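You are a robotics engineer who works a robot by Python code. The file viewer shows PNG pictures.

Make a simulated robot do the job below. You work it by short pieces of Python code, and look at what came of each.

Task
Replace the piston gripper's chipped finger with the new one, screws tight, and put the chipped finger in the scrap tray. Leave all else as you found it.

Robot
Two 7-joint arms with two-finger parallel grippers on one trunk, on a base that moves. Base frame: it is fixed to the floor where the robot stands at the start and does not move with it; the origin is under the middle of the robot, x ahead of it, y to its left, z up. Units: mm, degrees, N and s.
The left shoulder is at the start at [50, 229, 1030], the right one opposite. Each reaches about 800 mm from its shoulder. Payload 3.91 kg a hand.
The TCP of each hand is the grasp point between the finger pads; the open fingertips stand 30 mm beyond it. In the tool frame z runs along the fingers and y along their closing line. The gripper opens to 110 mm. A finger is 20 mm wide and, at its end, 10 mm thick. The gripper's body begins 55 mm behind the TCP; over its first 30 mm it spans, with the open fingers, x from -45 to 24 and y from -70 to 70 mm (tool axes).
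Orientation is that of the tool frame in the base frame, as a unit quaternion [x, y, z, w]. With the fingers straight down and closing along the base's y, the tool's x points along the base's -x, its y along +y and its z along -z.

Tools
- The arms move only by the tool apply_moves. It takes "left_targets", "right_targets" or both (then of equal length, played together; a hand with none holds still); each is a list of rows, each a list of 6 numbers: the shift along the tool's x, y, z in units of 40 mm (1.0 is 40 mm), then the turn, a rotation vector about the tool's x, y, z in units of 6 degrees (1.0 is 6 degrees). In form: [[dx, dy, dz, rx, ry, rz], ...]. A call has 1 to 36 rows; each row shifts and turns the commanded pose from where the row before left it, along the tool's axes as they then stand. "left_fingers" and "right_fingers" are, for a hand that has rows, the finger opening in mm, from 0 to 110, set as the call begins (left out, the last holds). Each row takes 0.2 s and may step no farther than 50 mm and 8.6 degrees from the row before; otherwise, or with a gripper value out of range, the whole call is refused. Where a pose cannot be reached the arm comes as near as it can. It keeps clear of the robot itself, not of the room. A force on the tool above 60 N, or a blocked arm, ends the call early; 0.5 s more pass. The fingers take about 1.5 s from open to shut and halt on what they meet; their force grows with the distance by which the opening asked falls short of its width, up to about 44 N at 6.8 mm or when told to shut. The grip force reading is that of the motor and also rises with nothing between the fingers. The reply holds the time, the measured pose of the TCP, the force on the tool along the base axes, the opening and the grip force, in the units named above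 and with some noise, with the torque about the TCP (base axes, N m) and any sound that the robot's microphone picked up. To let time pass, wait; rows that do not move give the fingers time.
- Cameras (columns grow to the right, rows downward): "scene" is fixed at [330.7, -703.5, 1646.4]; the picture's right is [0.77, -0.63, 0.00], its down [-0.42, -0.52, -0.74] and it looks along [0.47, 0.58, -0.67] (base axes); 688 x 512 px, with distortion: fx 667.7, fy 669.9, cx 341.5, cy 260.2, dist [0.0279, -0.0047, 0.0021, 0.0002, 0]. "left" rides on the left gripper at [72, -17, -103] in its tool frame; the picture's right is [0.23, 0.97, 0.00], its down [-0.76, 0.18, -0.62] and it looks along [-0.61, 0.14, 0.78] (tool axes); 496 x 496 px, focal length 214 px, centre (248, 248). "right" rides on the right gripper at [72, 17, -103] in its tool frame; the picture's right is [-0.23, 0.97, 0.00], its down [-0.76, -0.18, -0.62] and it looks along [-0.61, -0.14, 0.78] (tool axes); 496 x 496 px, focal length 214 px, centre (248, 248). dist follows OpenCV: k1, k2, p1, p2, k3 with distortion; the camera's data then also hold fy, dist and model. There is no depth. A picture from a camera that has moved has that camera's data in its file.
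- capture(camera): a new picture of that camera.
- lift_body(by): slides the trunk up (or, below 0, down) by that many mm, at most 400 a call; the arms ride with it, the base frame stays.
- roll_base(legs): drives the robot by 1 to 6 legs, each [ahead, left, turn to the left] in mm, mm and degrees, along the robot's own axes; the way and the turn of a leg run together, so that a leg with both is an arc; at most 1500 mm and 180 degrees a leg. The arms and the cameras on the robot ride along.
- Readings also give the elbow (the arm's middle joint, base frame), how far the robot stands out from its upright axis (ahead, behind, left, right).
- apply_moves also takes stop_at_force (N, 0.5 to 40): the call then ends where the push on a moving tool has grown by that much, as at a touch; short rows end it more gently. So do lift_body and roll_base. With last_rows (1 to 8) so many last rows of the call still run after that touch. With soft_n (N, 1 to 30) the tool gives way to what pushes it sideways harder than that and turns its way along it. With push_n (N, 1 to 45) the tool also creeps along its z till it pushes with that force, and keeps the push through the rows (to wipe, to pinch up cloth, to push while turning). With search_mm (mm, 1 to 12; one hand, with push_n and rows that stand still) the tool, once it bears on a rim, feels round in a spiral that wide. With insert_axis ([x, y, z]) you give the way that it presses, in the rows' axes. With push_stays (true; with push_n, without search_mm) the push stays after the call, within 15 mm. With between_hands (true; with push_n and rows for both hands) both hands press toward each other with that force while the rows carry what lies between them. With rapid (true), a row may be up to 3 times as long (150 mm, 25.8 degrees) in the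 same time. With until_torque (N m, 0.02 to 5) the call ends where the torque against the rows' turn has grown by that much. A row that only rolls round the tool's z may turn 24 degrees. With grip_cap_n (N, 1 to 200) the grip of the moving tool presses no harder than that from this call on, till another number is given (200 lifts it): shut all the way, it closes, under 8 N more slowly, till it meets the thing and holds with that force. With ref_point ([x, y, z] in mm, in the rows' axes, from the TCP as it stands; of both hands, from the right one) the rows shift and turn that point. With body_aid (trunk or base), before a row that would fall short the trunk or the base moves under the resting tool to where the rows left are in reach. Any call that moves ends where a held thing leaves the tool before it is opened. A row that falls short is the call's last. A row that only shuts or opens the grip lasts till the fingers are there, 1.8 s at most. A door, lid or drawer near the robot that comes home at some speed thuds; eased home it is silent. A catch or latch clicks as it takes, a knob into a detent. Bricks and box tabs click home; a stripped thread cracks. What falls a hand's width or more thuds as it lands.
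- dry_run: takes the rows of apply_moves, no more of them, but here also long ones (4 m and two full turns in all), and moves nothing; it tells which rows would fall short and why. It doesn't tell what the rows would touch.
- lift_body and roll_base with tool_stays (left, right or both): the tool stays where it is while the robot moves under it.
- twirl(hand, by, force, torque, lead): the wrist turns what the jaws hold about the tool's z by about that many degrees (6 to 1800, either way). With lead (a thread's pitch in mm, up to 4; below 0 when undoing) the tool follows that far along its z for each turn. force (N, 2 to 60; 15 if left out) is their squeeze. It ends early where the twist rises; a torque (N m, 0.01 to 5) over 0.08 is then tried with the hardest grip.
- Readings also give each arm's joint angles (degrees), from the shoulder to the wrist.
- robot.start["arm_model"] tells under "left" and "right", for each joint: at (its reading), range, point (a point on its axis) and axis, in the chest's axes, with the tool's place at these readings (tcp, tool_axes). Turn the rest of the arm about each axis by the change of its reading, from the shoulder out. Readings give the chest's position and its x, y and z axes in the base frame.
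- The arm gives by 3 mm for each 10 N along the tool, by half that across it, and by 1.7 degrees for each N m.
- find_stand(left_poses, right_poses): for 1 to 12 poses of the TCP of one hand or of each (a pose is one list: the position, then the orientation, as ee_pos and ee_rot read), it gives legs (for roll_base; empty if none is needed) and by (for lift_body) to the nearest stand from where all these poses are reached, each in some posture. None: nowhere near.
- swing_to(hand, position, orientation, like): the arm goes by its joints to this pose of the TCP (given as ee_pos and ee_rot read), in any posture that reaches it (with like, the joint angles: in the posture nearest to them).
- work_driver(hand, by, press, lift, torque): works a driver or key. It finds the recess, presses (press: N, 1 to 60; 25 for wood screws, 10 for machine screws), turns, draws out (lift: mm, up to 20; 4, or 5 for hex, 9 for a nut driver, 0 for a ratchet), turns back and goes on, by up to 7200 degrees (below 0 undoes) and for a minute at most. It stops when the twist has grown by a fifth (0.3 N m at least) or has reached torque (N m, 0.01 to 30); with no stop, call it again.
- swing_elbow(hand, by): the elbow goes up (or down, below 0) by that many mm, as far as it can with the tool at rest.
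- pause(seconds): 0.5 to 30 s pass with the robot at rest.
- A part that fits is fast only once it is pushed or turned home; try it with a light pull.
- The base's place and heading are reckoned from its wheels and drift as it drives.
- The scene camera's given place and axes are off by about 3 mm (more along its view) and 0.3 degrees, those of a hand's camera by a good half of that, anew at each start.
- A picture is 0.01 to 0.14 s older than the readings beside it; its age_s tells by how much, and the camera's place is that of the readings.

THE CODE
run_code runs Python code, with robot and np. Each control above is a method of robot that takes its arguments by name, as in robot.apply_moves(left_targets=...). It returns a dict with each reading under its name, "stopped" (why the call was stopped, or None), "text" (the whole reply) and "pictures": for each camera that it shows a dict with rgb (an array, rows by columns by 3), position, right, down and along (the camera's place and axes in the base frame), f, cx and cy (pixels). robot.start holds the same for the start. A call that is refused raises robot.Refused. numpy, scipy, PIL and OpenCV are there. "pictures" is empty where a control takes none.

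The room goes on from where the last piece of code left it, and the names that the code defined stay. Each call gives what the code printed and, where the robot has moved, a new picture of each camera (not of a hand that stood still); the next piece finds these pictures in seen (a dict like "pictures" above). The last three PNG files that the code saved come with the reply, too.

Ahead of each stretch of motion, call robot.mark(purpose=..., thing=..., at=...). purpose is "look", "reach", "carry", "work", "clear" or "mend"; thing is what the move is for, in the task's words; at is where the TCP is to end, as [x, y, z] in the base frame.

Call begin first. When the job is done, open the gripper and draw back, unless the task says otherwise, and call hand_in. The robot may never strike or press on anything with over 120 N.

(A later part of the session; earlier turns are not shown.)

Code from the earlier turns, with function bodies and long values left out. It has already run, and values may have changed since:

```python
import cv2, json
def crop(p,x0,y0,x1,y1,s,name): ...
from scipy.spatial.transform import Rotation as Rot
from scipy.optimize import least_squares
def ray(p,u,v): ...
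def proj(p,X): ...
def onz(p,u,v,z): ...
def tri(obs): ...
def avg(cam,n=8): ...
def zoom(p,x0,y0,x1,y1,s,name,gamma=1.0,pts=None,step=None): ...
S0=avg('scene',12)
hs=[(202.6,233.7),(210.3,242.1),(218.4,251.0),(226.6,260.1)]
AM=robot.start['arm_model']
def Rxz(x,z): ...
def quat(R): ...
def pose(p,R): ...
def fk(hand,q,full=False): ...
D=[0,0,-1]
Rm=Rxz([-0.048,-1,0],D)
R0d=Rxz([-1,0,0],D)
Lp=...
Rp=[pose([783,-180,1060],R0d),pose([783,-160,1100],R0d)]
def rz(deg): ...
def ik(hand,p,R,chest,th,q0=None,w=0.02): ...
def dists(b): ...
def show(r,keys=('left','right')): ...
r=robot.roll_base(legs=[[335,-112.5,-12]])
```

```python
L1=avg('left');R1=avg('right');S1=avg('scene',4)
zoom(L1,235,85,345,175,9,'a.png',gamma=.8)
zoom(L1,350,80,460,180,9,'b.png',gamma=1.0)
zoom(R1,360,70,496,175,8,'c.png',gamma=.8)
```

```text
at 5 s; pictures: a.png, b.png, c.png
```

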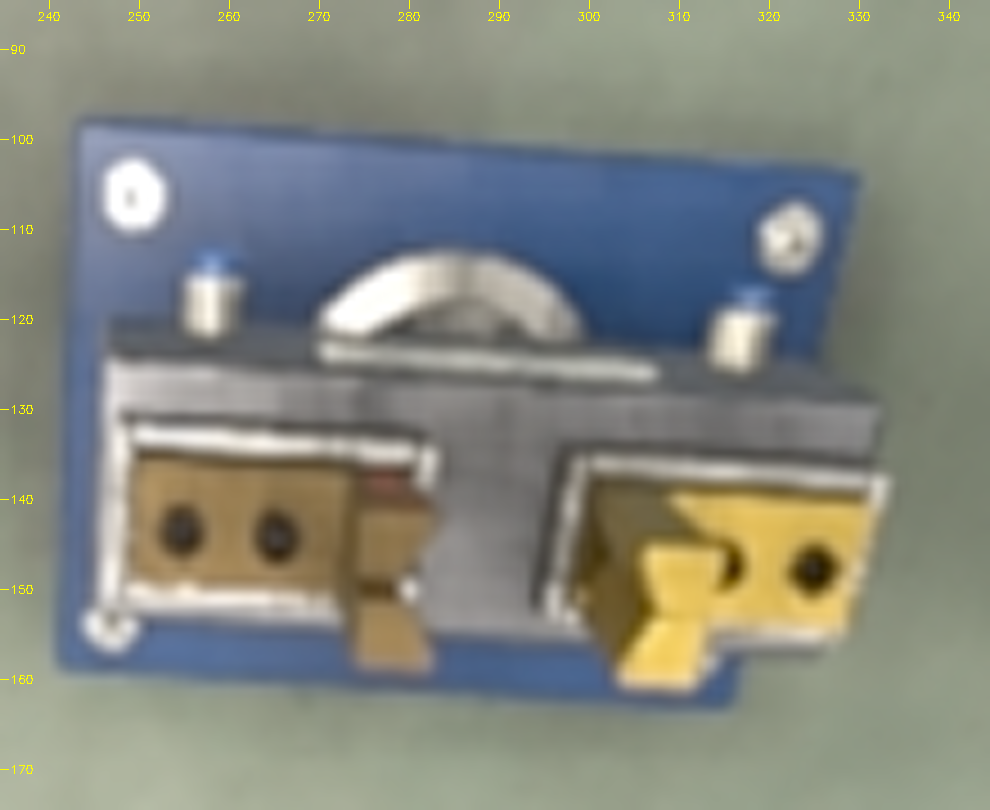

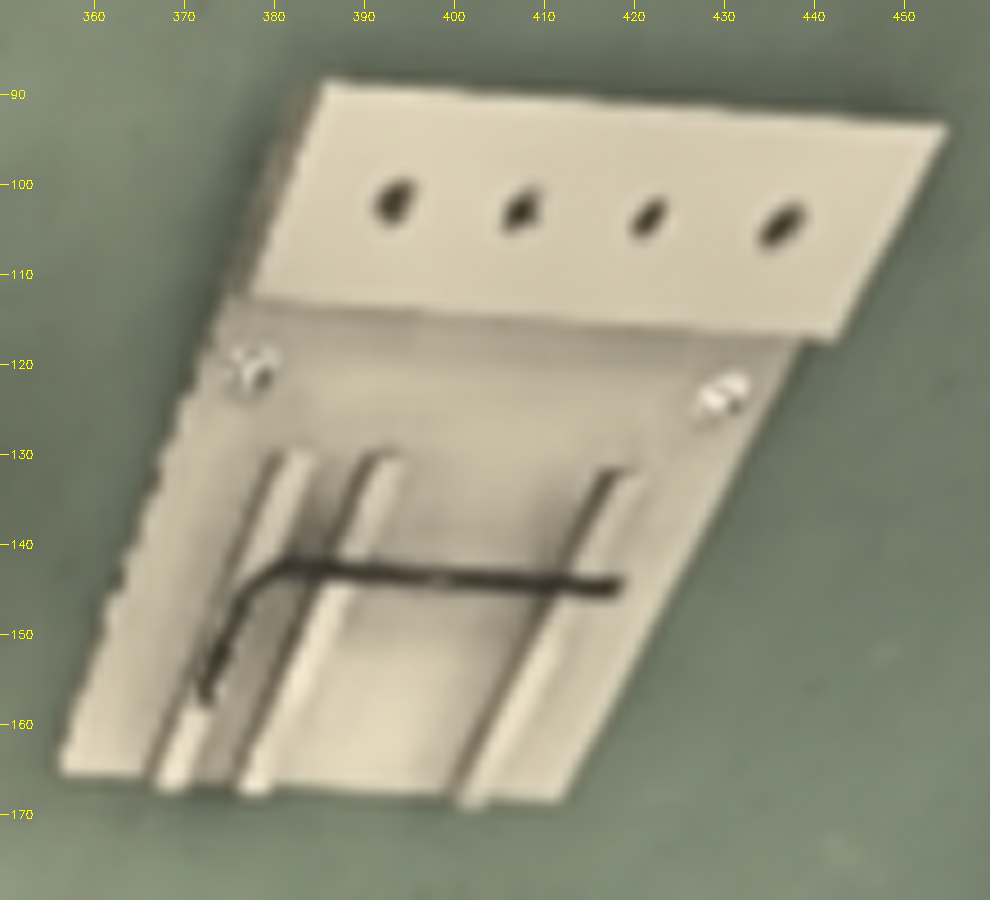

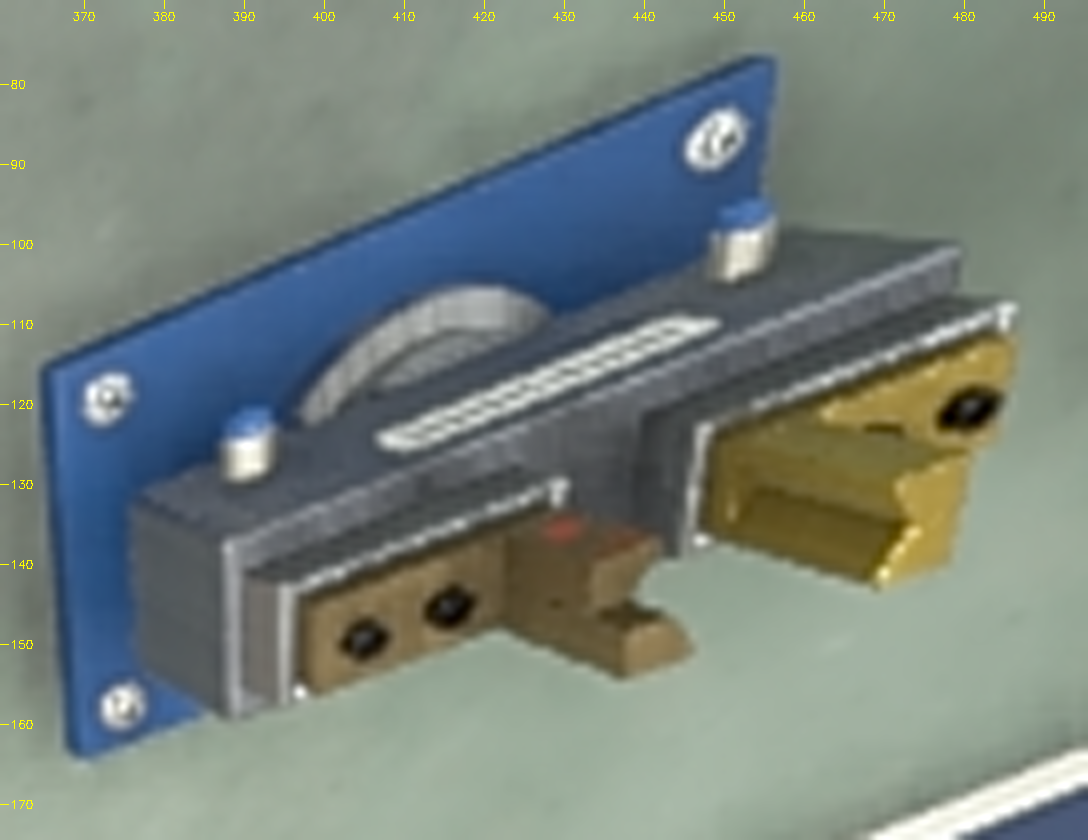

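```python
print('outer',tri([(S0,355.1,288.5),(L1,254.7,143.6),(R1,405.2,149.2)]),tri([(L1,254.7,143.6),(R1,405.5,149.2)]))
print('inner',tri([(S0,347.3,281.2),(L1,265.3,144.2),(R1,415.8,145.3)]))
print('far',tri([(S0,305.7,242.3),(L1,325,147.9),(R1,481,120.6)]))
print('b1',tri([(S0,280.7,299.8),(L1,322.5,111),(R1,449,86.8)]))
print('b2',tri([(S0,334.6,357.7),(L1,249.4,106.3),(R1,373,119.1)]))
print('b3',tri([(S0,381.7,330.8),(L1,246.8,154),(R1,374.7,157.6)]))
for a,b in zip(hs,[(436.4,104.6),(421.7,103.8),(407.5,102.9),(393.4,101.9)]): print(tri([(S0,*a),(L1,*b)]))
print('tip',tri([(S0,237,216.3),(L1,418.5,144.9)]),'short end',tri([(S0,278.5,235.3),(L1,372.3,157.8)]))
print(robot.find_stand(left_poses=[Lp[5],Lp[0],pose([726,126,900],Rm)],right_poses=Rp)['text'])
zoom(L1,255,228,295,268,20,'a.png',gamma=.8)
```

```text
outer (array([ 780.48, -187.78,  975.65]), [array([2.13, 1.46]), array([ 0.79, -2.72]), array([1.73, 1.24])]) (array([ 784.08, -187.22,  967.01]), [array([ 0.93, -1.63]), array([-0.7 ,  1.67])])
inner (array([ 781.65, -168.87,  975.42]), [array([2.13, 1.41]), array([ 0.88, -2.61]), array([1.68, 1.15])])
far (array([788.22, -60.2 , 973.83]), [array([2.21, 1.45]), array([ 1.56, -2.45]), array([1.6 , 1.08])])
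b1 (array([743.42, -44.83, 864.05]), [array([1.99, 1.51]), array([ 1.22, -2.17]), array([1.47, 0.81])])
b2 (array([ 734.59, -196.79,  866.62]), [array([2.03, 1.29]), array([ 0.71, -2.58]), array([1.25, 1.07])])
b3 (array([ 825.27, -202.29,  867.79]), [array([2.42, 1.11]), array([ 0.63, -2.56]), array([1.45, 1.09])])
(array([734.14, 190.31, 859.75]), [array([1.86, 0.77]), array([ 2.32, -1.27])])
(array([732.24, 158.41, 861.53]), [array([2.18, 0.79]), array([ 2.51, -1.52])])
(array([730.7 , 128.12, 861.82]), [array([2.16, 0.68]), array([ 2.31, -1.54])])
(array([729.01,  98.12, 862.15]), [array([2.13, 0.57]), array([ 2.11, -1.55])])
tip (array([809.1 , 188.49, 864.4 ]), [array([2.27, 0.65]), array([ 2.35, -1.33])]) short end (array([835.91,  91.03, 867.87]), [array([2.19, 0.14]), array([ 1.64, -1.35])])
legs: [[75.0, 0.0, 0.0], [0.0, 0.0, -15.0]]
by: 0.0
at 5 s; pictures: scene, a.png
```

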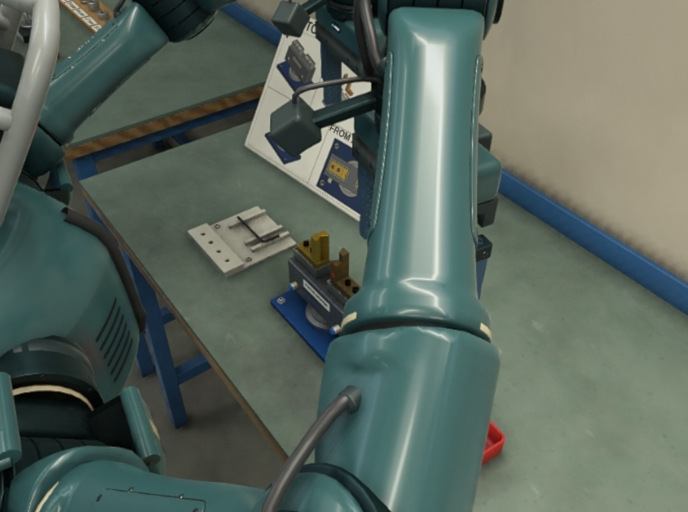

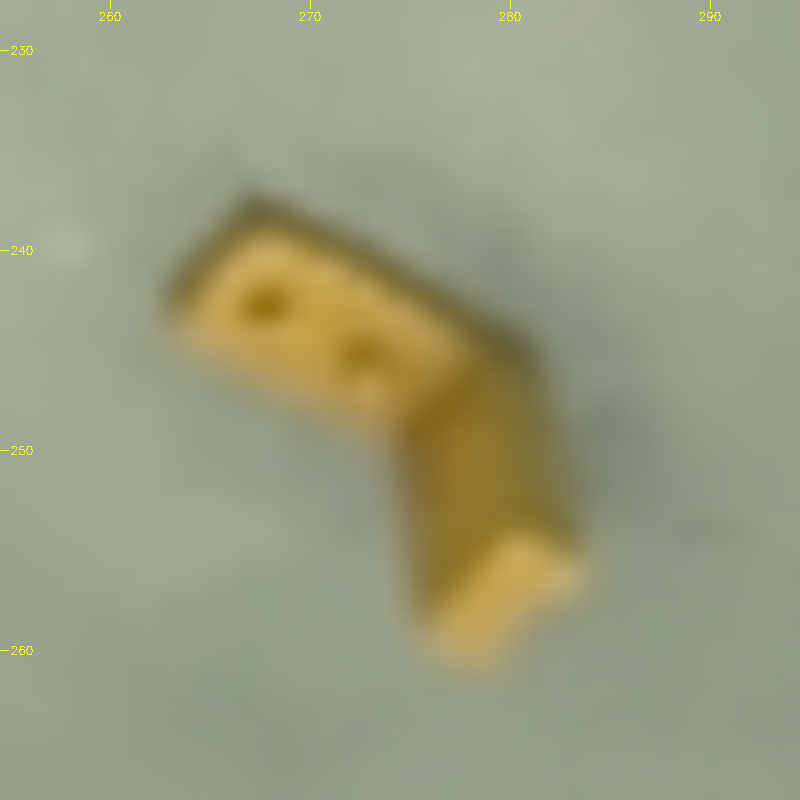

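```python
for x,y in ((1080,-50),(1100,-100),(1130,-100),(1160,-100)):
    print(x,y,robot.find_stand(left_poses=[pose([x,y,900],R0d)],right_poses=[pose([x-100,y-450,900],R0d)])['text'].replace('\n',' '))
```

```text
1080 -50 legs: [[150.0, -150.0, 0.0]] by: -100.0
1100 -100 legs: [[150.0, -150.0, 0.0]] by: -100.0
1130 -100 legs: None by: None
1160 -100 legs: None by: None
at 5 s; pictures: scene
```

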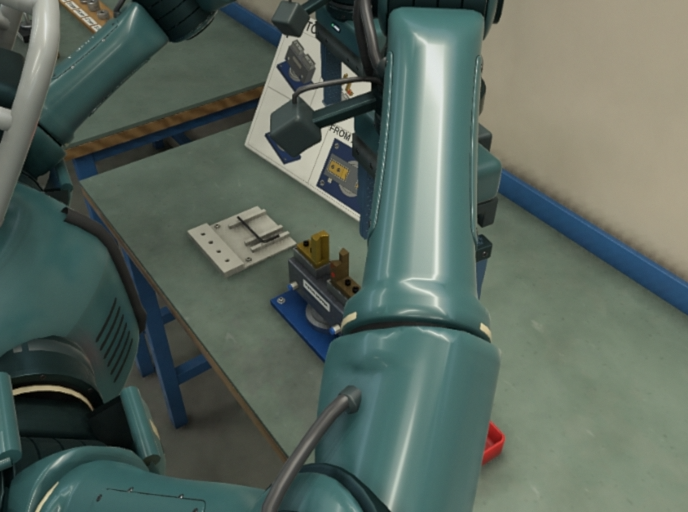

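```python
r=robot.roll_base(legs=[[106,-26,-4.8]])
show(r)
L2=avg('left');R2=avg('right')
zoom(L2,230,20,496,180,4,'a.png',gamma=.9)
zoom(R2,330,0,496,150,6,'b.png',gamma=.9)
```

```text
stopped: None
clock: 6.8
left_ee_pos: [857.0, -292.2, 1284.0]
left_ee_rot: [0.156, 0.988, 0.001, 0.0]
left_force: [0.3, 0.3, -1.0]
left_ft_torque: [-0.02, -0.04, -0.01]
left_finger_gap: 110.2
left_grasp_force: 0.1
left_joint angles: [116.5, 15.1, -76.9, 73.0, -69.3, 115.3, -114.3]
left_elbow: [808.0, -29.1, 1339.0]
right_ee_pos: [676.1, -529.3, 1325.3]
right_ee_rot: [0.155, 0.988, 0.0, 0.0]
right_force: [-0.1, -0.1, 0.0]
right_ft_torque: [-0.04, -0.02, 0.01]
right_finger_gap: 109.9
right_grasp_force: 0.0
right_joint angles: [141.7, 47.2, -97.0, 97.0, -49.3, 115.3, -122.9]
right_elbow: [461.7, -688.9, 1376.3]
trunk travel left (down, up): [-420.0, 83.0]
robot x, y, heading: [415.8, -207.1, -17.9]
stands out: [492.0, 295.0, 359.0, 508.0]
chest position: [414.1, -205.7, 1199.2]
chest axes: [[0.9515, -0.3078, 0.0004], [0.3078, 0.9515, -0.0001], [-0.0004, 0.0003, 1.0]]
at 7 s; pictures: scene, right, left, a.png, b.png
```

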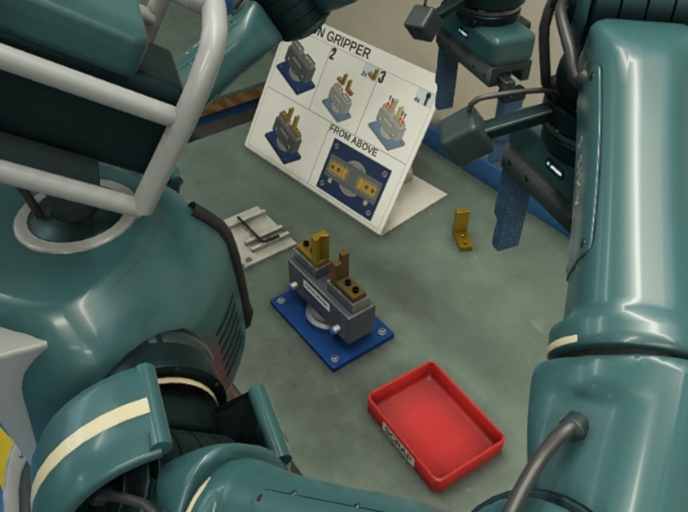

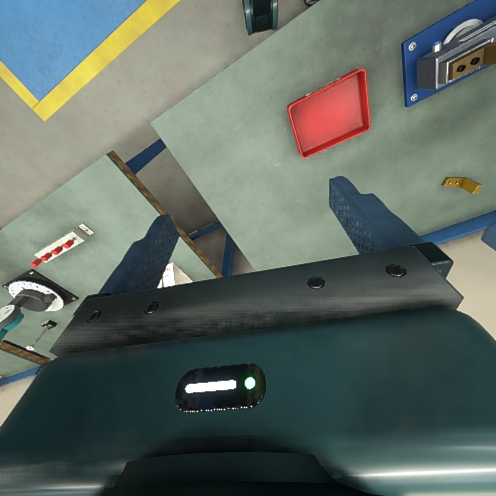

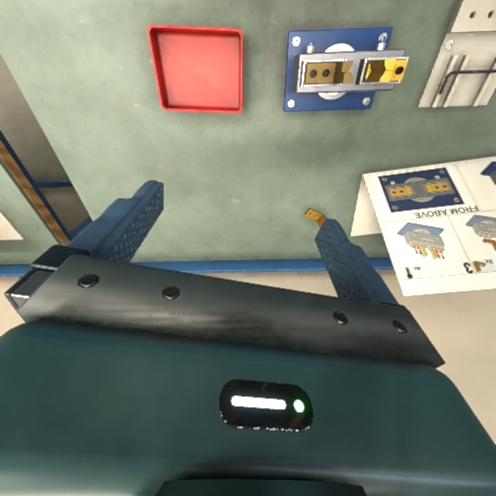

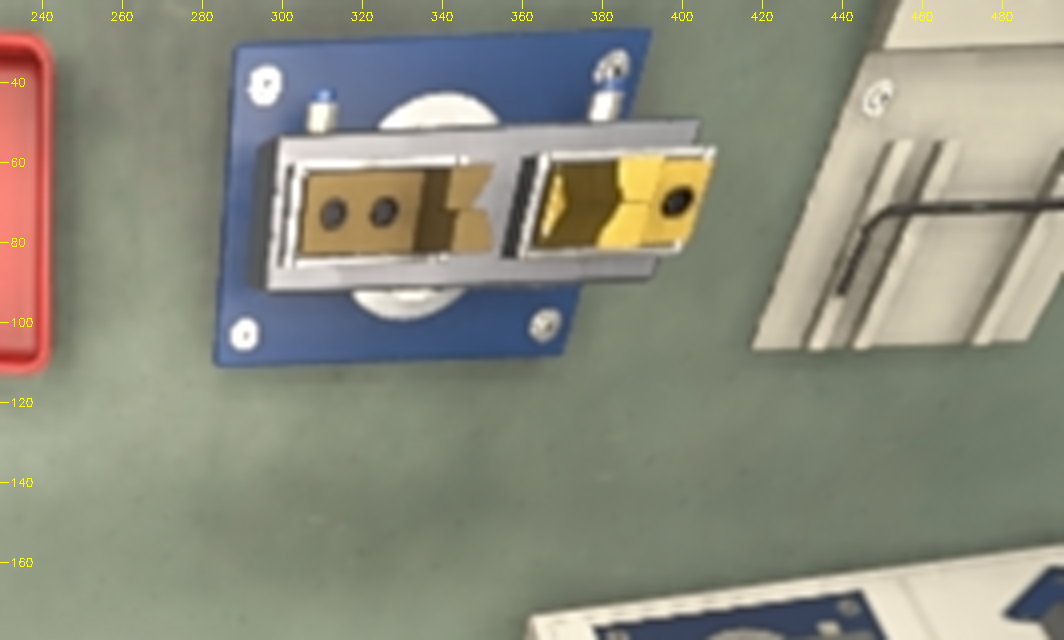

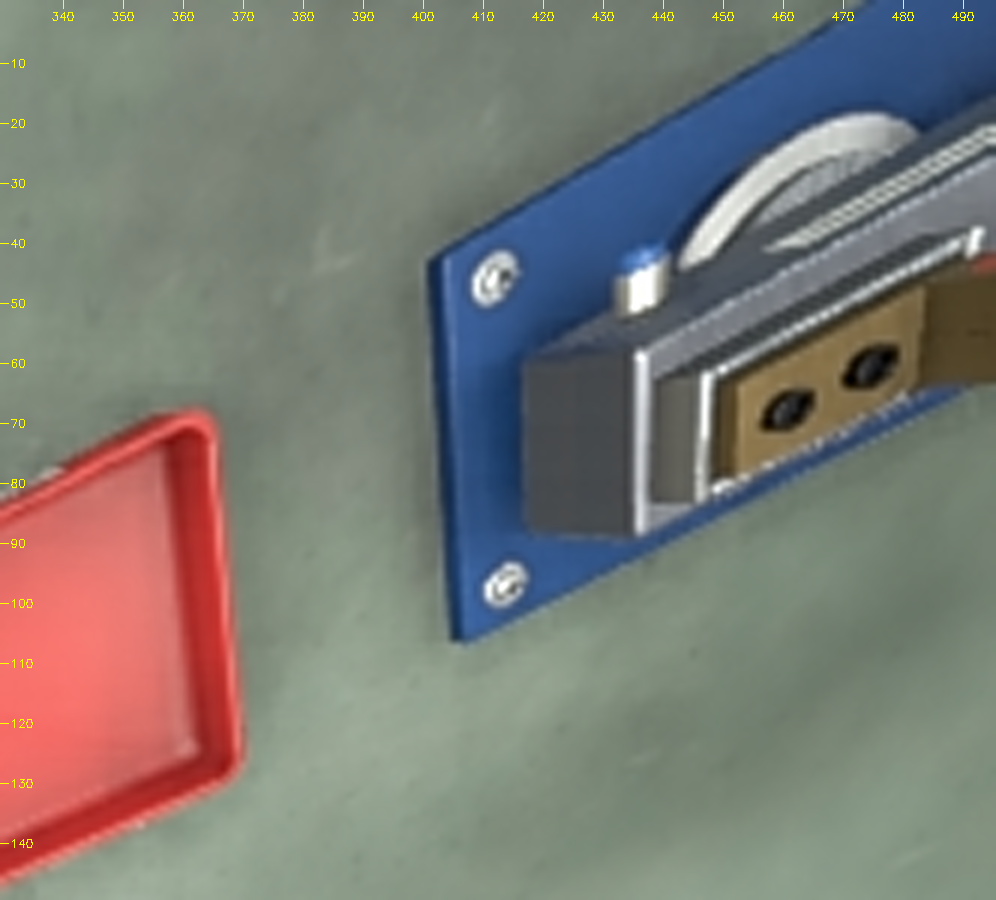

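```python
for cam in ('left','right'):
    rows=[]
    for i in range(6):
        r=robot.capture(camera=cam);p=r['pictures'][cam]
        if i==0: print(r.keys(), r['text'])
        if cam+'_ee_pos' in r:
            R=Rot.from_quat(r[cam+'_ee_rot']).as_matrix();t=np.array(r[cam+'_ee_pos'])
            print(t,r[cam+'_ee_rot'],p['position'],R.T@(p['position']-t),np.round(p['along'],4).tolist())
        else: print(p['position'],np.round(p['along'],4).tolist())
```

```text
dict_keys(['stopped', 'text', 'taken', 'pictures']) taken
[ 781.5 -287.1 1387.5] [0.6222, -0.0524, -0.7811]
[ 781.5 -287.1 1387.5] [0.6222, -0.0524, -0.7811]
[ 781.5 -287.1 1387.5] [0.6222, -0.0524, -0.7811]
[ 781.5 -287.1 1387.5] [0.6222, -0.0524, -0.7811]
[ 781.5 -287.1 1387.5] [0.6222, -0.0524, -0.7811]
[ 781.5 -287.1 1387.5] [0.6222, -0.0524, -0.7811]
dict_keys(['stopped', 'text', 'taken', 'pictures']) taken
[ 610.9 -491.7 1428.3] [0.5337, -0.3229, -0.7816]
[ 610.9 -491.7 1428.3] [0.5337, -0.3229, -0.7816]
[ 610.9 -491.7 1428.3] [0.5337, -0.3229, -0.7816]
[ 610.9 -491.7 1428.3] [0.5337, -0.3229, -0.7816]
[ 610.9 -491.7 1428.3] [0.5337, -0.3229, -0.7816]
[ 610.9 -491.7 1428.3] [0.5337, -0.3229, -0.7816]
at 7 s; pictures: none, as the robot has not moved
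```

```python
def st(r,h): return np.array(r[h+'_ee_pos'],float),Rot.from_quat(r[h+'_ee_rot']).as_matrix()
for i in range(4):
    r=robot.pause(seconds=0.5)
    for cam in ('left','right'):
        p=robot.capture(camera=cam)['pictures'][cam]
        t,R=st(r,cam)
        print(cam,t,r[cam+'_ee_rot'],p['position'],R.T@(p['position']-t),np.round(R.T@p['along'],4).tolist(),np.round(R.T@p['right'],4).tolist())
    print(r['robot x, y, heading'],r['chest position'],r['left_joint angles'])
```

```text
left [ 857.1 -293.7 1283.9] [0.156, 0.988, 0.001, 0.0] [ 783.4 -285.7 1387.6] [  72.61  -14.89 -103.71] [-0.6068, 0.1397, 0.7825] [0.2272, 0.9739, 0.0023]
right [ 675.8 -532.4 1325.5] [0.155, 0.988, 0.0, 0.0] [ 613.4 -492.6 1428.5] [  71.59   18.78 -103.  ] [-0.6063, -0.1426, 0.7824] [-0.2281, 0.9737, 0.0008]
[416.1, -207.3, -17.9] [415.9, -208.0, 1199.9] [116.5, 15.1, -76.9, 73.0, -69.2, 115.3, -114.3]
left [ 857.1 -293.7 1283.9] [0.156, 0.988, 0.001, 0.0] [ 783.4 -285.8 1387.6] [  72.58  -14.99 -103.71] [-0.6068, 0.1397, 0.7825] [0.2272, 0.9739, 0.0023]
right [ 675.8 -532.4 1325.5] [0.155, 0.988, 0.0, 0.0] [ 613.4 -492.6 1428.5] [  71.59   18.78 -103.  ] [-0.6062, -0.1426, 0.7824] [-0.2281, 0.9737, 0.0008]
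[416.1, -207.3, -17.9] [415.9, -208.1, 1199.9] [116.5, 15.1, -76.9, 73.0, -69.3, 115.3, -114.3]
left [ 857.1 -293.7 1283.9] [0.156, 0.988, 0.001, 0.0] [ 783.4 -285.8 1387.6] [  72.58  -14.99 -103.71] [-0.6068, 0.1397, 0.7824] [0.2271, 0.9739, 0.0023]
right [ 675.8 -532.4 1325.5] [0.155, 0.988, 0.0, 0.0] [ 613.4 -492.6 1428.5] [  71.59   18.78 -103.  ] [-0.6062, -0.1426, 0.7824] [-0.228, 0.9737, 0.0008]
[416.1, -207.3, -17.9] [415.9, -208.1, 1199.9] [116.5, 15.1, -76.9, 73.0, -69.2, 115.3, -114.3]
left [ 857.1 -293.7 1283.9] [0.156, 0.988, 0.001, 0.0] [ 783.4 -285.8 1387.6] [  72.58  -14.99 -103.71] [-0.6068, 0.1397, 0.7825] [0.2271, 0.9739, 0.0023]
right [ 675.8 -532.4 1325.5] [0.155, 0.988, 0.0, 0.0] [ 613.4 -492.6 1428.5] [  71.59   18.78 -103.  ] [-0.6062, -0.1426, 0.7824] [-0.2281, 0.9737, 0.0008]
[416.1, -207.3, -17.9] [415.9, -208.1, 1199.9] [116.5, 15.1, -76.9, 73.0, -69.2, 115.3, -114.3]
at 9 s; pictures: scene
```

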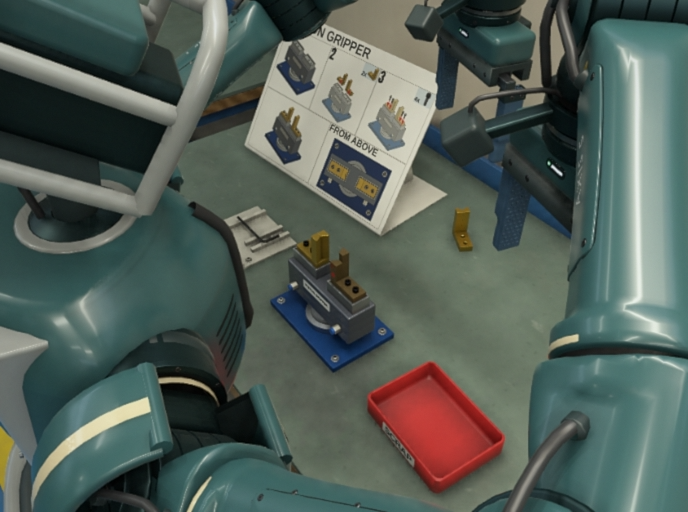

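```python
W=dict(b1=onz(S0,280.7,299.8,864),b2=onz(S0,334.6,357.7,864),b3=onz(S0,381.7,330.8,864),so=onz(S0,355.1,288.5,972),si=onz(S0,347.3,281.2,972),sf=onz(S0,305.7,242.3,972),kend=onz(S0,278.5,235.3,867))
obsL=dict(b2=(295.7,40.8),b3=(290.5,102.8),so=(312.7,73),si=(325.3,72.4),sf=(398.8,69.8),kend=(439.7,93))
obsR=dict(b2=(412,45.8),b3=(413.8,97),so=(461.5,67.7),si=(475.2,60.5))
for k in obsR: print(k,tri([(L2,*obsL[k]),(R2,*obsR[k])]),W[k])
def T(x,X): return rz(x[2])@(np.array(X)-[785,-117,0])+[785+x[0],-117+x[1],x[3]]
def f(x): return np.concatenate([proj(L2,T(x,W[k]))[0]-v for k,v in obsL.items()]+[proj(R2,T(x,W[k]))[0]-v for k,v in obsR.items()])
s=least_squares(f,[0,0,0,0]);print(s.x,s.fun);X0=s.x
for n,X in dict(tip=onz(S0,237,216.3,867),bend=onz(S0,262.5,242,867),so=W['so'],si=W['si'],h1=[724.2,96.5,867.2],h2=[726,126.5,867.2],new=[1100.9,-110.6,858]).items(): print(n,T(X0,X))
```

```text
b2 (array([ 736.13, -196.7 ,  858.85]), [array([ 1.1 , -1.72]), array([-0.97,  1.84])]) [ 735.18 -191.17  864.  ]
b3 (array([ 827.58, -202.47,  860.  ]), [array([ 0.91, -1.34]), array([-0.77,  1.47])]) [ 826.34 -195.67  864.  ]
so (array([ 782.86, -187.75,  969.6 ]), [array([ 1.32, -1.8 ]), array([-1.34,  1.98])]) [ 782.52 -180.68  972.  ]
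si (array([ 783.81, -168.81,  969.35]), [array([ 1.35, -1.74]), array([-1.43,  1.97])]) [ 783.47 -161.84  972.  ]
[ 1.81 -6.24 -0.59 -2.53] [ 1.26 -1.83  1.1  -1.42  1.82 -1.16  1.78 -0.93  0.99 -0.44 -0.53  0.08
 -0.27  1.82 -0.3   1.37 -0.8   2.18 -0.85  2.36]
tip [810.32 183.52 864.47]
bend [804.52  91.25 864.47]
so [ 783.67 -186.89  969.47]
si [ 784.82 -168.07  969.47]
h1 [728.23  90.87 864.67]
h2 [730.34 120.85 864.67]
new [1102.76 -120.12  855.47]
at 9 s; pictures: none, as the robot has not moved
```

```python
from scipy.spatial.transform import Slerp
CMD={'left':[np.array([857.05,-293.0,1284.0]),Rxz(rz(-17.9)@[-1,0,0],D)],'right':[np.array([676,-531,1325.4]),Rxz(rz(-17.85)@[-1,0,0],D)]}
LAST={'r':r}
def path(start,wps,n=None,v=40,w=7.0,ease=True):
    ps=[np.array(start[0],float)]+[np.array(p,float) for p,_ in wps];Rs=[start[1]]+[R for _,R in wps]
    c=[max(np.linalg.norm(ps[i+1]-ps[i])/v,np.degrees(Rot.from_matrix(Rs[i].T@Rs[i+1]).magnitude())/w,1e-6) for i in range(len(wps))]
    cum=np.r_[0,np.cumsum(c)];tot=cum[-1]
    if n is None: n=max(1,int(np.ceil(tot+(1.5 if ease and tot>1.5 else 0))))
    wt=np.ones(n)
    if ease and n>=4: wt[0]=.55;wt[-1]=.35;wt[-2]=.75
    s=np.cumsum(wt)/wt.sum()*tot;s[-1]=tot
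    sl=Slerp(cum,Rot.from_matrix(np.array(Rs)))
    return [(np.array([np.interp(x,cum,[p[k] for p in ps]) for k in range(3)]),sl(min(x,tot)).as_matrix()) for x in s]
def rows_of(start,poses):
    p,R=start;out=[]
    for p2,R2 in poses:
        out.append(list(R.T@(p2-p)/40)+list(np.degrees(Rot.from_matrix(R.T@R2).as_rotvec())/6));p,R=p2,R2
    return [[float(x) for x in r] for r in out]
def brief(r,hands=('left','right')):
    print('stopped:',r['stopped'],'clock',r.get('clock'))
    for h in hands:
        t,R=st(r,h);print(h,t,'dev',t-CMD[h][0],'rot dev',np.degrees(Rot.from_matrix(R@CMD[h][1].T).as_rotvec()),'F',r[h+'_force'],'T',r[h+'_ft_torque'],'gap',r[h+'_finger_gap'],'grip',r[h+'_grasp_force'],'\n   q',r[h+'_joint angles'],'elbow',r[h+'_elbow'])
    known=('clock','left_','right_','trunk','robot x','stands','chest')
    for l in r['text'].split('\n'):
        if not l.startswith(known): print('  >>',l)
def go(left=None,right=None,lf=None,rf=None,dry=False,v=40,w=7.0,n=None,hold=0,ease=True,quiet=False,**kw):
    W_={h:x for h,x in (('left',left),('right',right)) if x is not None}
    if n is None: n=max(len(path(CMD[h],x,v=v,w=w,ease=ease)) for h,x in W_.items())
    args={};ends={}
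    for h,x in W_.items():
        ps=path(CMD[h],x,n=n,v=v,w=w,ease=ease);ps+=[ps[-1]]*hold
        args[h+'_targets']=rows_of(CMD[h],ps);ends[h]=ps[-1]
    if dry:
        r=robot.dry_run(**args);print(n,'rows',r['text']);return r
    if lf is not None: args['left_fingers']=lf
    if rf is not None: args['right_fingers']=rf
    r=robot.apply_moves(**args,**kw)
    for h in W_:
        CMD[h]=[ends[h][0].copy(),ends[h][1].copy()]
    LAST['r']=r
    if not quiet: brief(r,tuple(W_))
    if r['stopped']:
        for h in W_: CMD[h][0]=st(r,h)[0]
    return r
Rk=Rxz([-0.063,-1,0],D)
go(left=[([825,-60,1170],rz(-35)@Rk),([807.5,142,980],Rk)],dry=True)
go(left=[([825,-60,1170],rz(-35)@Rk),([807.5,142,980],Rk),([807.5,142,888],Rk)],dry=True)
```

```text
19 rows every row is in reach
21 rows every row is in reach
at 9 s; pictures: scene
```

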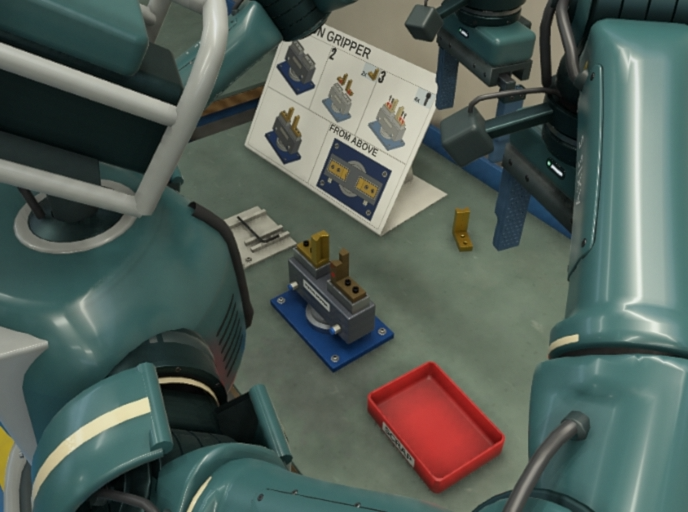

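```python
robot.mark(purpose='reach',thing='hex key',at=[807.5,142,888])
r=go(left=[([825,-60,1170],rz(-35)@Rk),([807.5,142,975],Rk)],lf=30)
V={}
def snap(name,cam,n=8):
    p=avg(cam,n);p['cmd']=[CMD[cam][0].copy(),CMD[cam][1].copy()];p['meas']=st(LAST['r'],cam);p['q']=LAST['r'][cam+'_joint angles'];p['cam']=cam;p['gap']=LAST['r'][cam+'_finger_gap'];V[name]=p;return p
p=snap('L3','left')
zoom(p,130,20,380,280,4,'a.png')
```

```text
stopped: None clock 13.1
left [808.  143.6 975.6] dev [0.5 1.6 0.6] rot dev [-0.25 -0.07 -0.21] F [0.4, -1.1, -0.5] T [0.0, -0.01, 0.03] gap 29.8 grip 0.1 
   q [117.7, 110.3, -118.3, 125.5, -98.6, 93.5, -58.4] elbow [548.2, 299.9, 1151.6]
  >> left joints allow a turn about the tool's z of: [110.0, -230.0]
at 13 s; pictures: scene, left, a.png
```

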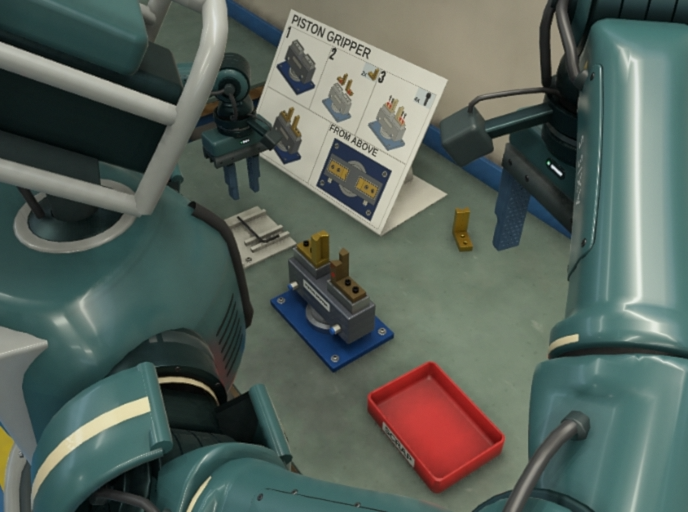

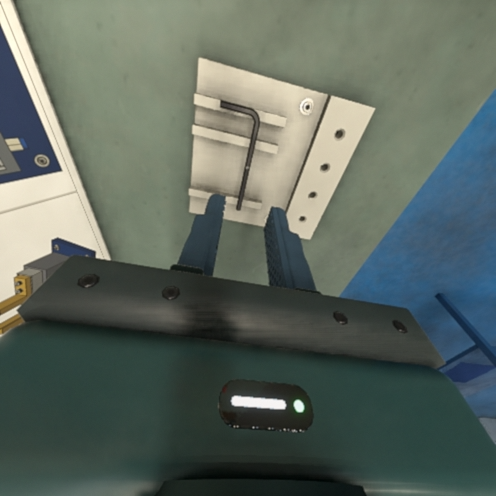

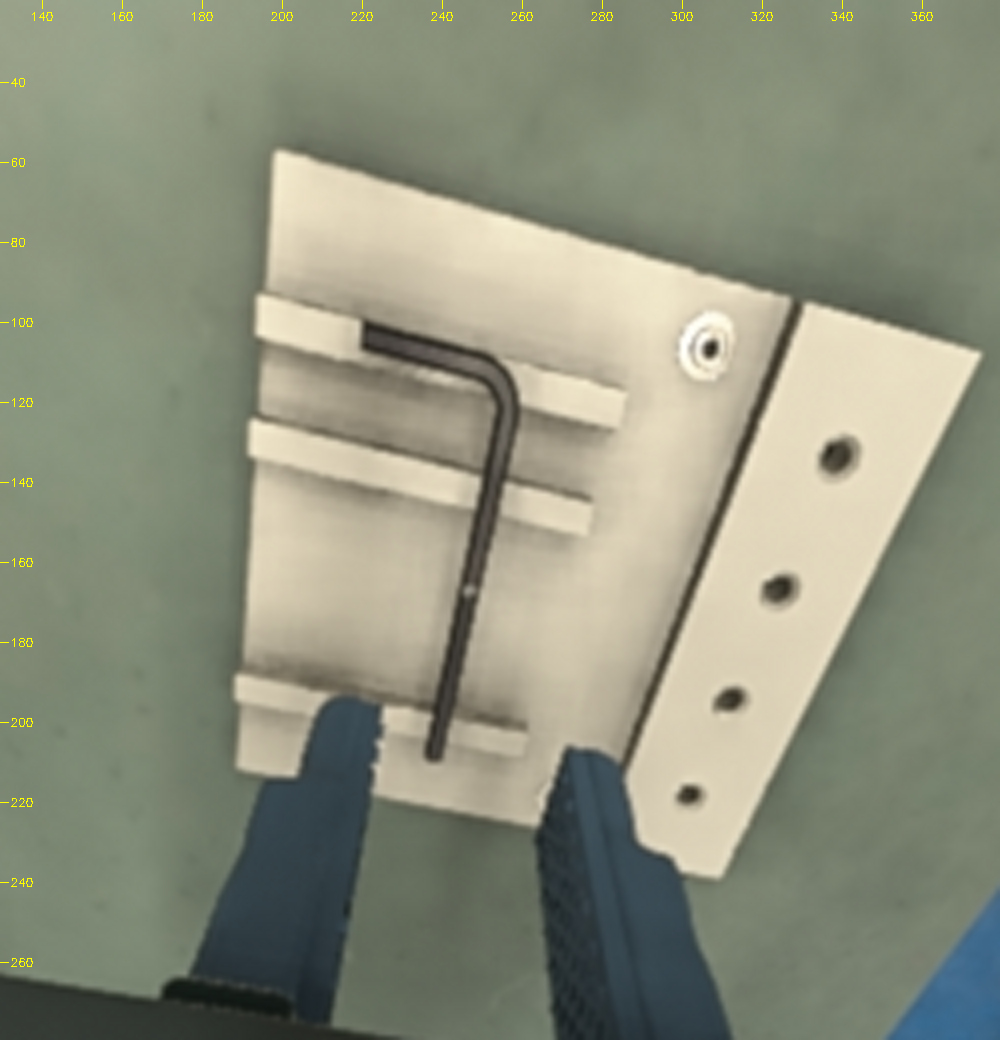

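```python
def nomcam(h):
    s=1 if h=='left' else -1
    al=np.array([-0.6072,0.1412*s,0.7819]);al/=np.linalg.norm(al)
    ri=np.array([0.2268*s,0.9739,0]);ri-=al*(ri@al);ri/=np.linalg.norm(ri)
    return dict(position=np.array([72.,-17*s,-103]),right=ri,down=np.cross(al,ri),along=al,f=213.8,cx=248.,cy=248.)
TC={h:nomcam(h) for h in ('left','right')}
def wc(p,use='cmd'):
    t,R=p[use];c=TC[p['cam']];o=dict(c)
    o['position']=R@c['position']+t
    for k in ('right','down','along'): o[k]=R@c[k]
    o['rgb']=p['rgb'];return o
p=V['L3'];c=wc(p);print(c['position'],p['position'])
hp=[(339.2,133.4),(324.5,166.6),(312.3,194.2),(302,218.2)]
for z in (862,865,868):
    H=[onz(c,u,v,z) for u,v in hp];print(z,H,np.linalg.norm(H[0]-H[3])/3)
for z in (863,866): print('key',z,[onz(c,u,v,z) for u,v in [(237.8,209),(255,126),(220,103),(245,109.3)]])
print('ribs',[onz(c,u,v,863) for u,v in [(277,144),(276,153),(261,201.5),(260,208)]])
g=29.8/2
pts=proj(TC['left'],[[x,y,30] for x in (10,-10) for y in (-g-10,-g,g,g+10)])
zoom(p,180,170,320,270,8,'a.png',gamma=.7,pts=pts)
```

```text
[ 819.94   69.07 1078.  ] [ 820.4   70.4 1078.9]
862 [array([732.03,  94.45, 862.  ]), array([733.8 , 124.64, 862.  ]), array([735.53, 154.48, 862.  ]), array([736.94, 184.85, 862.  ])] 30.1787511272998
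865 [array([733.25,  94.1 , 865.  ]), array([735.  , 123.87, 865.  ]), array([736.7 , 153.29, 865.  ]), array([738.09, 183.25, 865.  ])] 29.759601806087314
868 [array([734.47,  93.75, 868.  ]), array([736.19, 123.1 , 868.  ]), array([737.87, 152.11, 868.  ]), array([739.24, 181.64, 868.  ])] 29.340452484874813
key 863 [array([812.22, 184.8 , 863.  ]), array([808.34, 101.09, 863.  ]), array([840.28,  89.33, 863.  ]), array([819.01,  90.26, 863.  ])]
key 866 [array([812.33, 183.19, 866.  ]), array([808.5 , 100.65, 866.  ]), array([840.  ,  89.04, 866.  ]), array([819.02,  89.97, 866.  ])]
ribs [array([785.52, 112.14, 863.  ]), array([784.5 , 119.96, 863.  ]), array([788.39, 171.51, 863.  ]), array([787.89, 179.46, 863.  ])]
at 13 s; pictures: a.png
```

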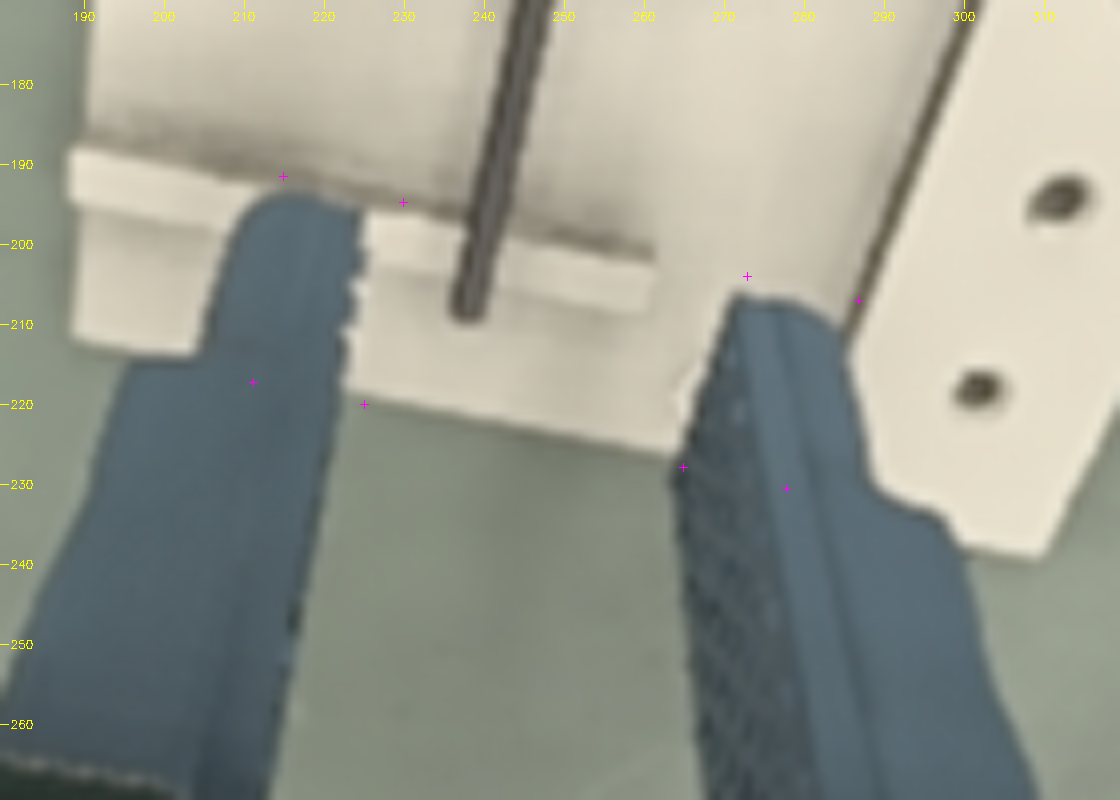

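```python
zoom(V['L3'],60,255,430,350,3,'a.png',gamma=.55)
zoom(R2,70,245,430,345,3,'b.png',gamma=.55)
def blob(im,u,v,r,dark=True,frac=.5):
    g=im.astype(float).mean(2);x0,y0=int(round(u))-r,int(round(v))-r
    s=8;c=cv2.resize(g[y0:y0+2*r+1,x0:x0+2*r+1],None,fx=s,fy=s,interpolation=cv2.INTER_CUBIC)
    if not dark: c=-c
    bg=np.median(np.r_[c[0],c[-1],c[:,0],c[:,-1]]);fg=np.percentile(c,6)
    m=(c<fg+frac*(bg-fg)).astype(np.uint8)
    cs,_=cv2.findContours(m,cv2.RETR_EXTERNAL,cv2.CHAIN_APPROX_NONE);k=max(cs,key=cv2.contourArea)
    h=cv2.convexHull(k);M=cv2.moments(h);e=cv2.fitEllipse(k)
    return np.array([x0+(M['m10']/M['m00']+.5)/s-.5,y0+(M['m01']/M['m00']+.5)/s-.5]),np.array(e[1])/s
for nm,im,pp in (('left',V['L3']['rgb'],[(88,281),(171,293),(340,318),(400,327)]),('left',L2['rgb'],[(88,281),(171,293),(340,318),(400,327)]),('right',R2['rgb'],[(94,316),(152,307),(317,283),(396,271)])):
    B=[blob(im,u,v,14) for u,v in pp];print(nm,B)
    X=[]
    for b,_ in B:
        o,d=ray(TC[nm],*b);X.append(o+d*(24.5-o[0])/d[0])
    X=np.array(X);print(X,(X[0,1]+X[3,1])/2,(X[1,1]+X[2,1])/2)
```

```text
left [(array([ 88.27, 280.75]), array([10.87, 23.5 ])), (array([170.71, 292.48]), array([11.6, 18.7])), (array([339.82, 317.17]), array([ 9.33, 16.92])), (array([399.13, 325.83]), array([ 7.92, 17.97]))]
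[[ 24.5  -46.74 -66.5 ]
 [ 24.5  -26.75 -66.45]
 [ 24.5   21.75 -66.55]
 [ 24.5   41.65 -66.59]] -2.5448754139170546 -2.5030394348164915
left [(array([ 88.36, 280.06]), array([11.41, 22.13])), (array([170.6 , 292.02]), array([12.05, 18.17])), (array([339.99, 317.01]), array([ 8.4 , 17.24])), (array([399.  , 325.76]), array([ 6.29, 17.88]))]
[[ 24.5  -46.84 -66.29]
 [ 24.5  -26.82 -66.31]
 [ 24.5   21.83 -66.49]
 [ 24.5   41.62 -66.57]] -2.6071983774284924 -2.4962626212313683
right [(array([ 94.6 , 305.24]), array([ 8.15, 22.48])), (array([151.04, 307.27]), array([ 8.41, 16.3 ])), (array([315.52, 282.41]), array([11.5 , 17.66])), (array([395.33, 270.09]), array([11.58, 21.19]))]
[[ 24.5  -48.01 -57.94]
 [ 24.5  -24.96 -62.56]
 [ 24.5   25.17 -62.6 ]
 [ 24.5   45.86 -62.53]] -1.0747014978732494 0.10463700304929624
at 13 s; pictures: a.png, b.png
```

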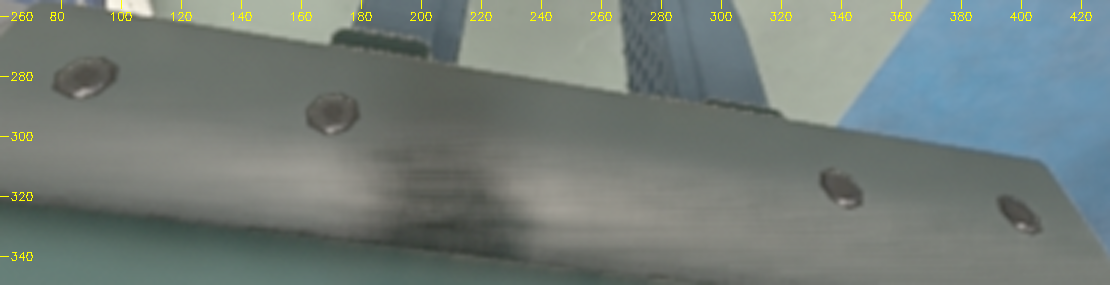

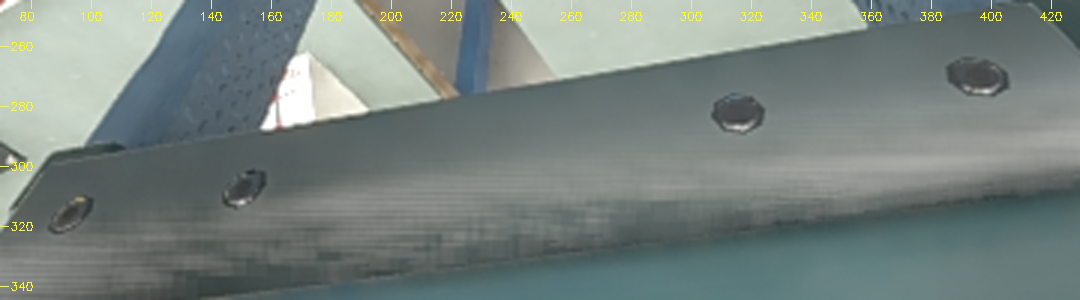

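```python
TC['left']['position']=np.array([72,-14.7,-103.])
Rk=Rxz([-0.046,-1,0],D)
r=go(left=[([808.4,149,915],Rk),([808.4,149,900],Rk)],lf=20)
p=snap('L4','left');c=wc(p)
zoom(p,150,60,420,290,4,'a.png')
```

```text
stopped: None clock 14.2
left [808.6 150.4 902.3] dev [0.2 1.4 2.3] rot dev [-0.16  0.17 -0.28] F [-0.5, -0.5, 0.4] T [0.0, 0.01, -0.01] gap 19.7 grip 0.0 
   q [111.5, 108.0, -129.0, 121.0, -105.1, 77.8, -58.1] elbow [558.7, 304.7, 1155.6]
  >> left joints allow a turn about the tool's z of: [110.0, -230.0]
at 14 s; pictures: scene, left, a.png
```

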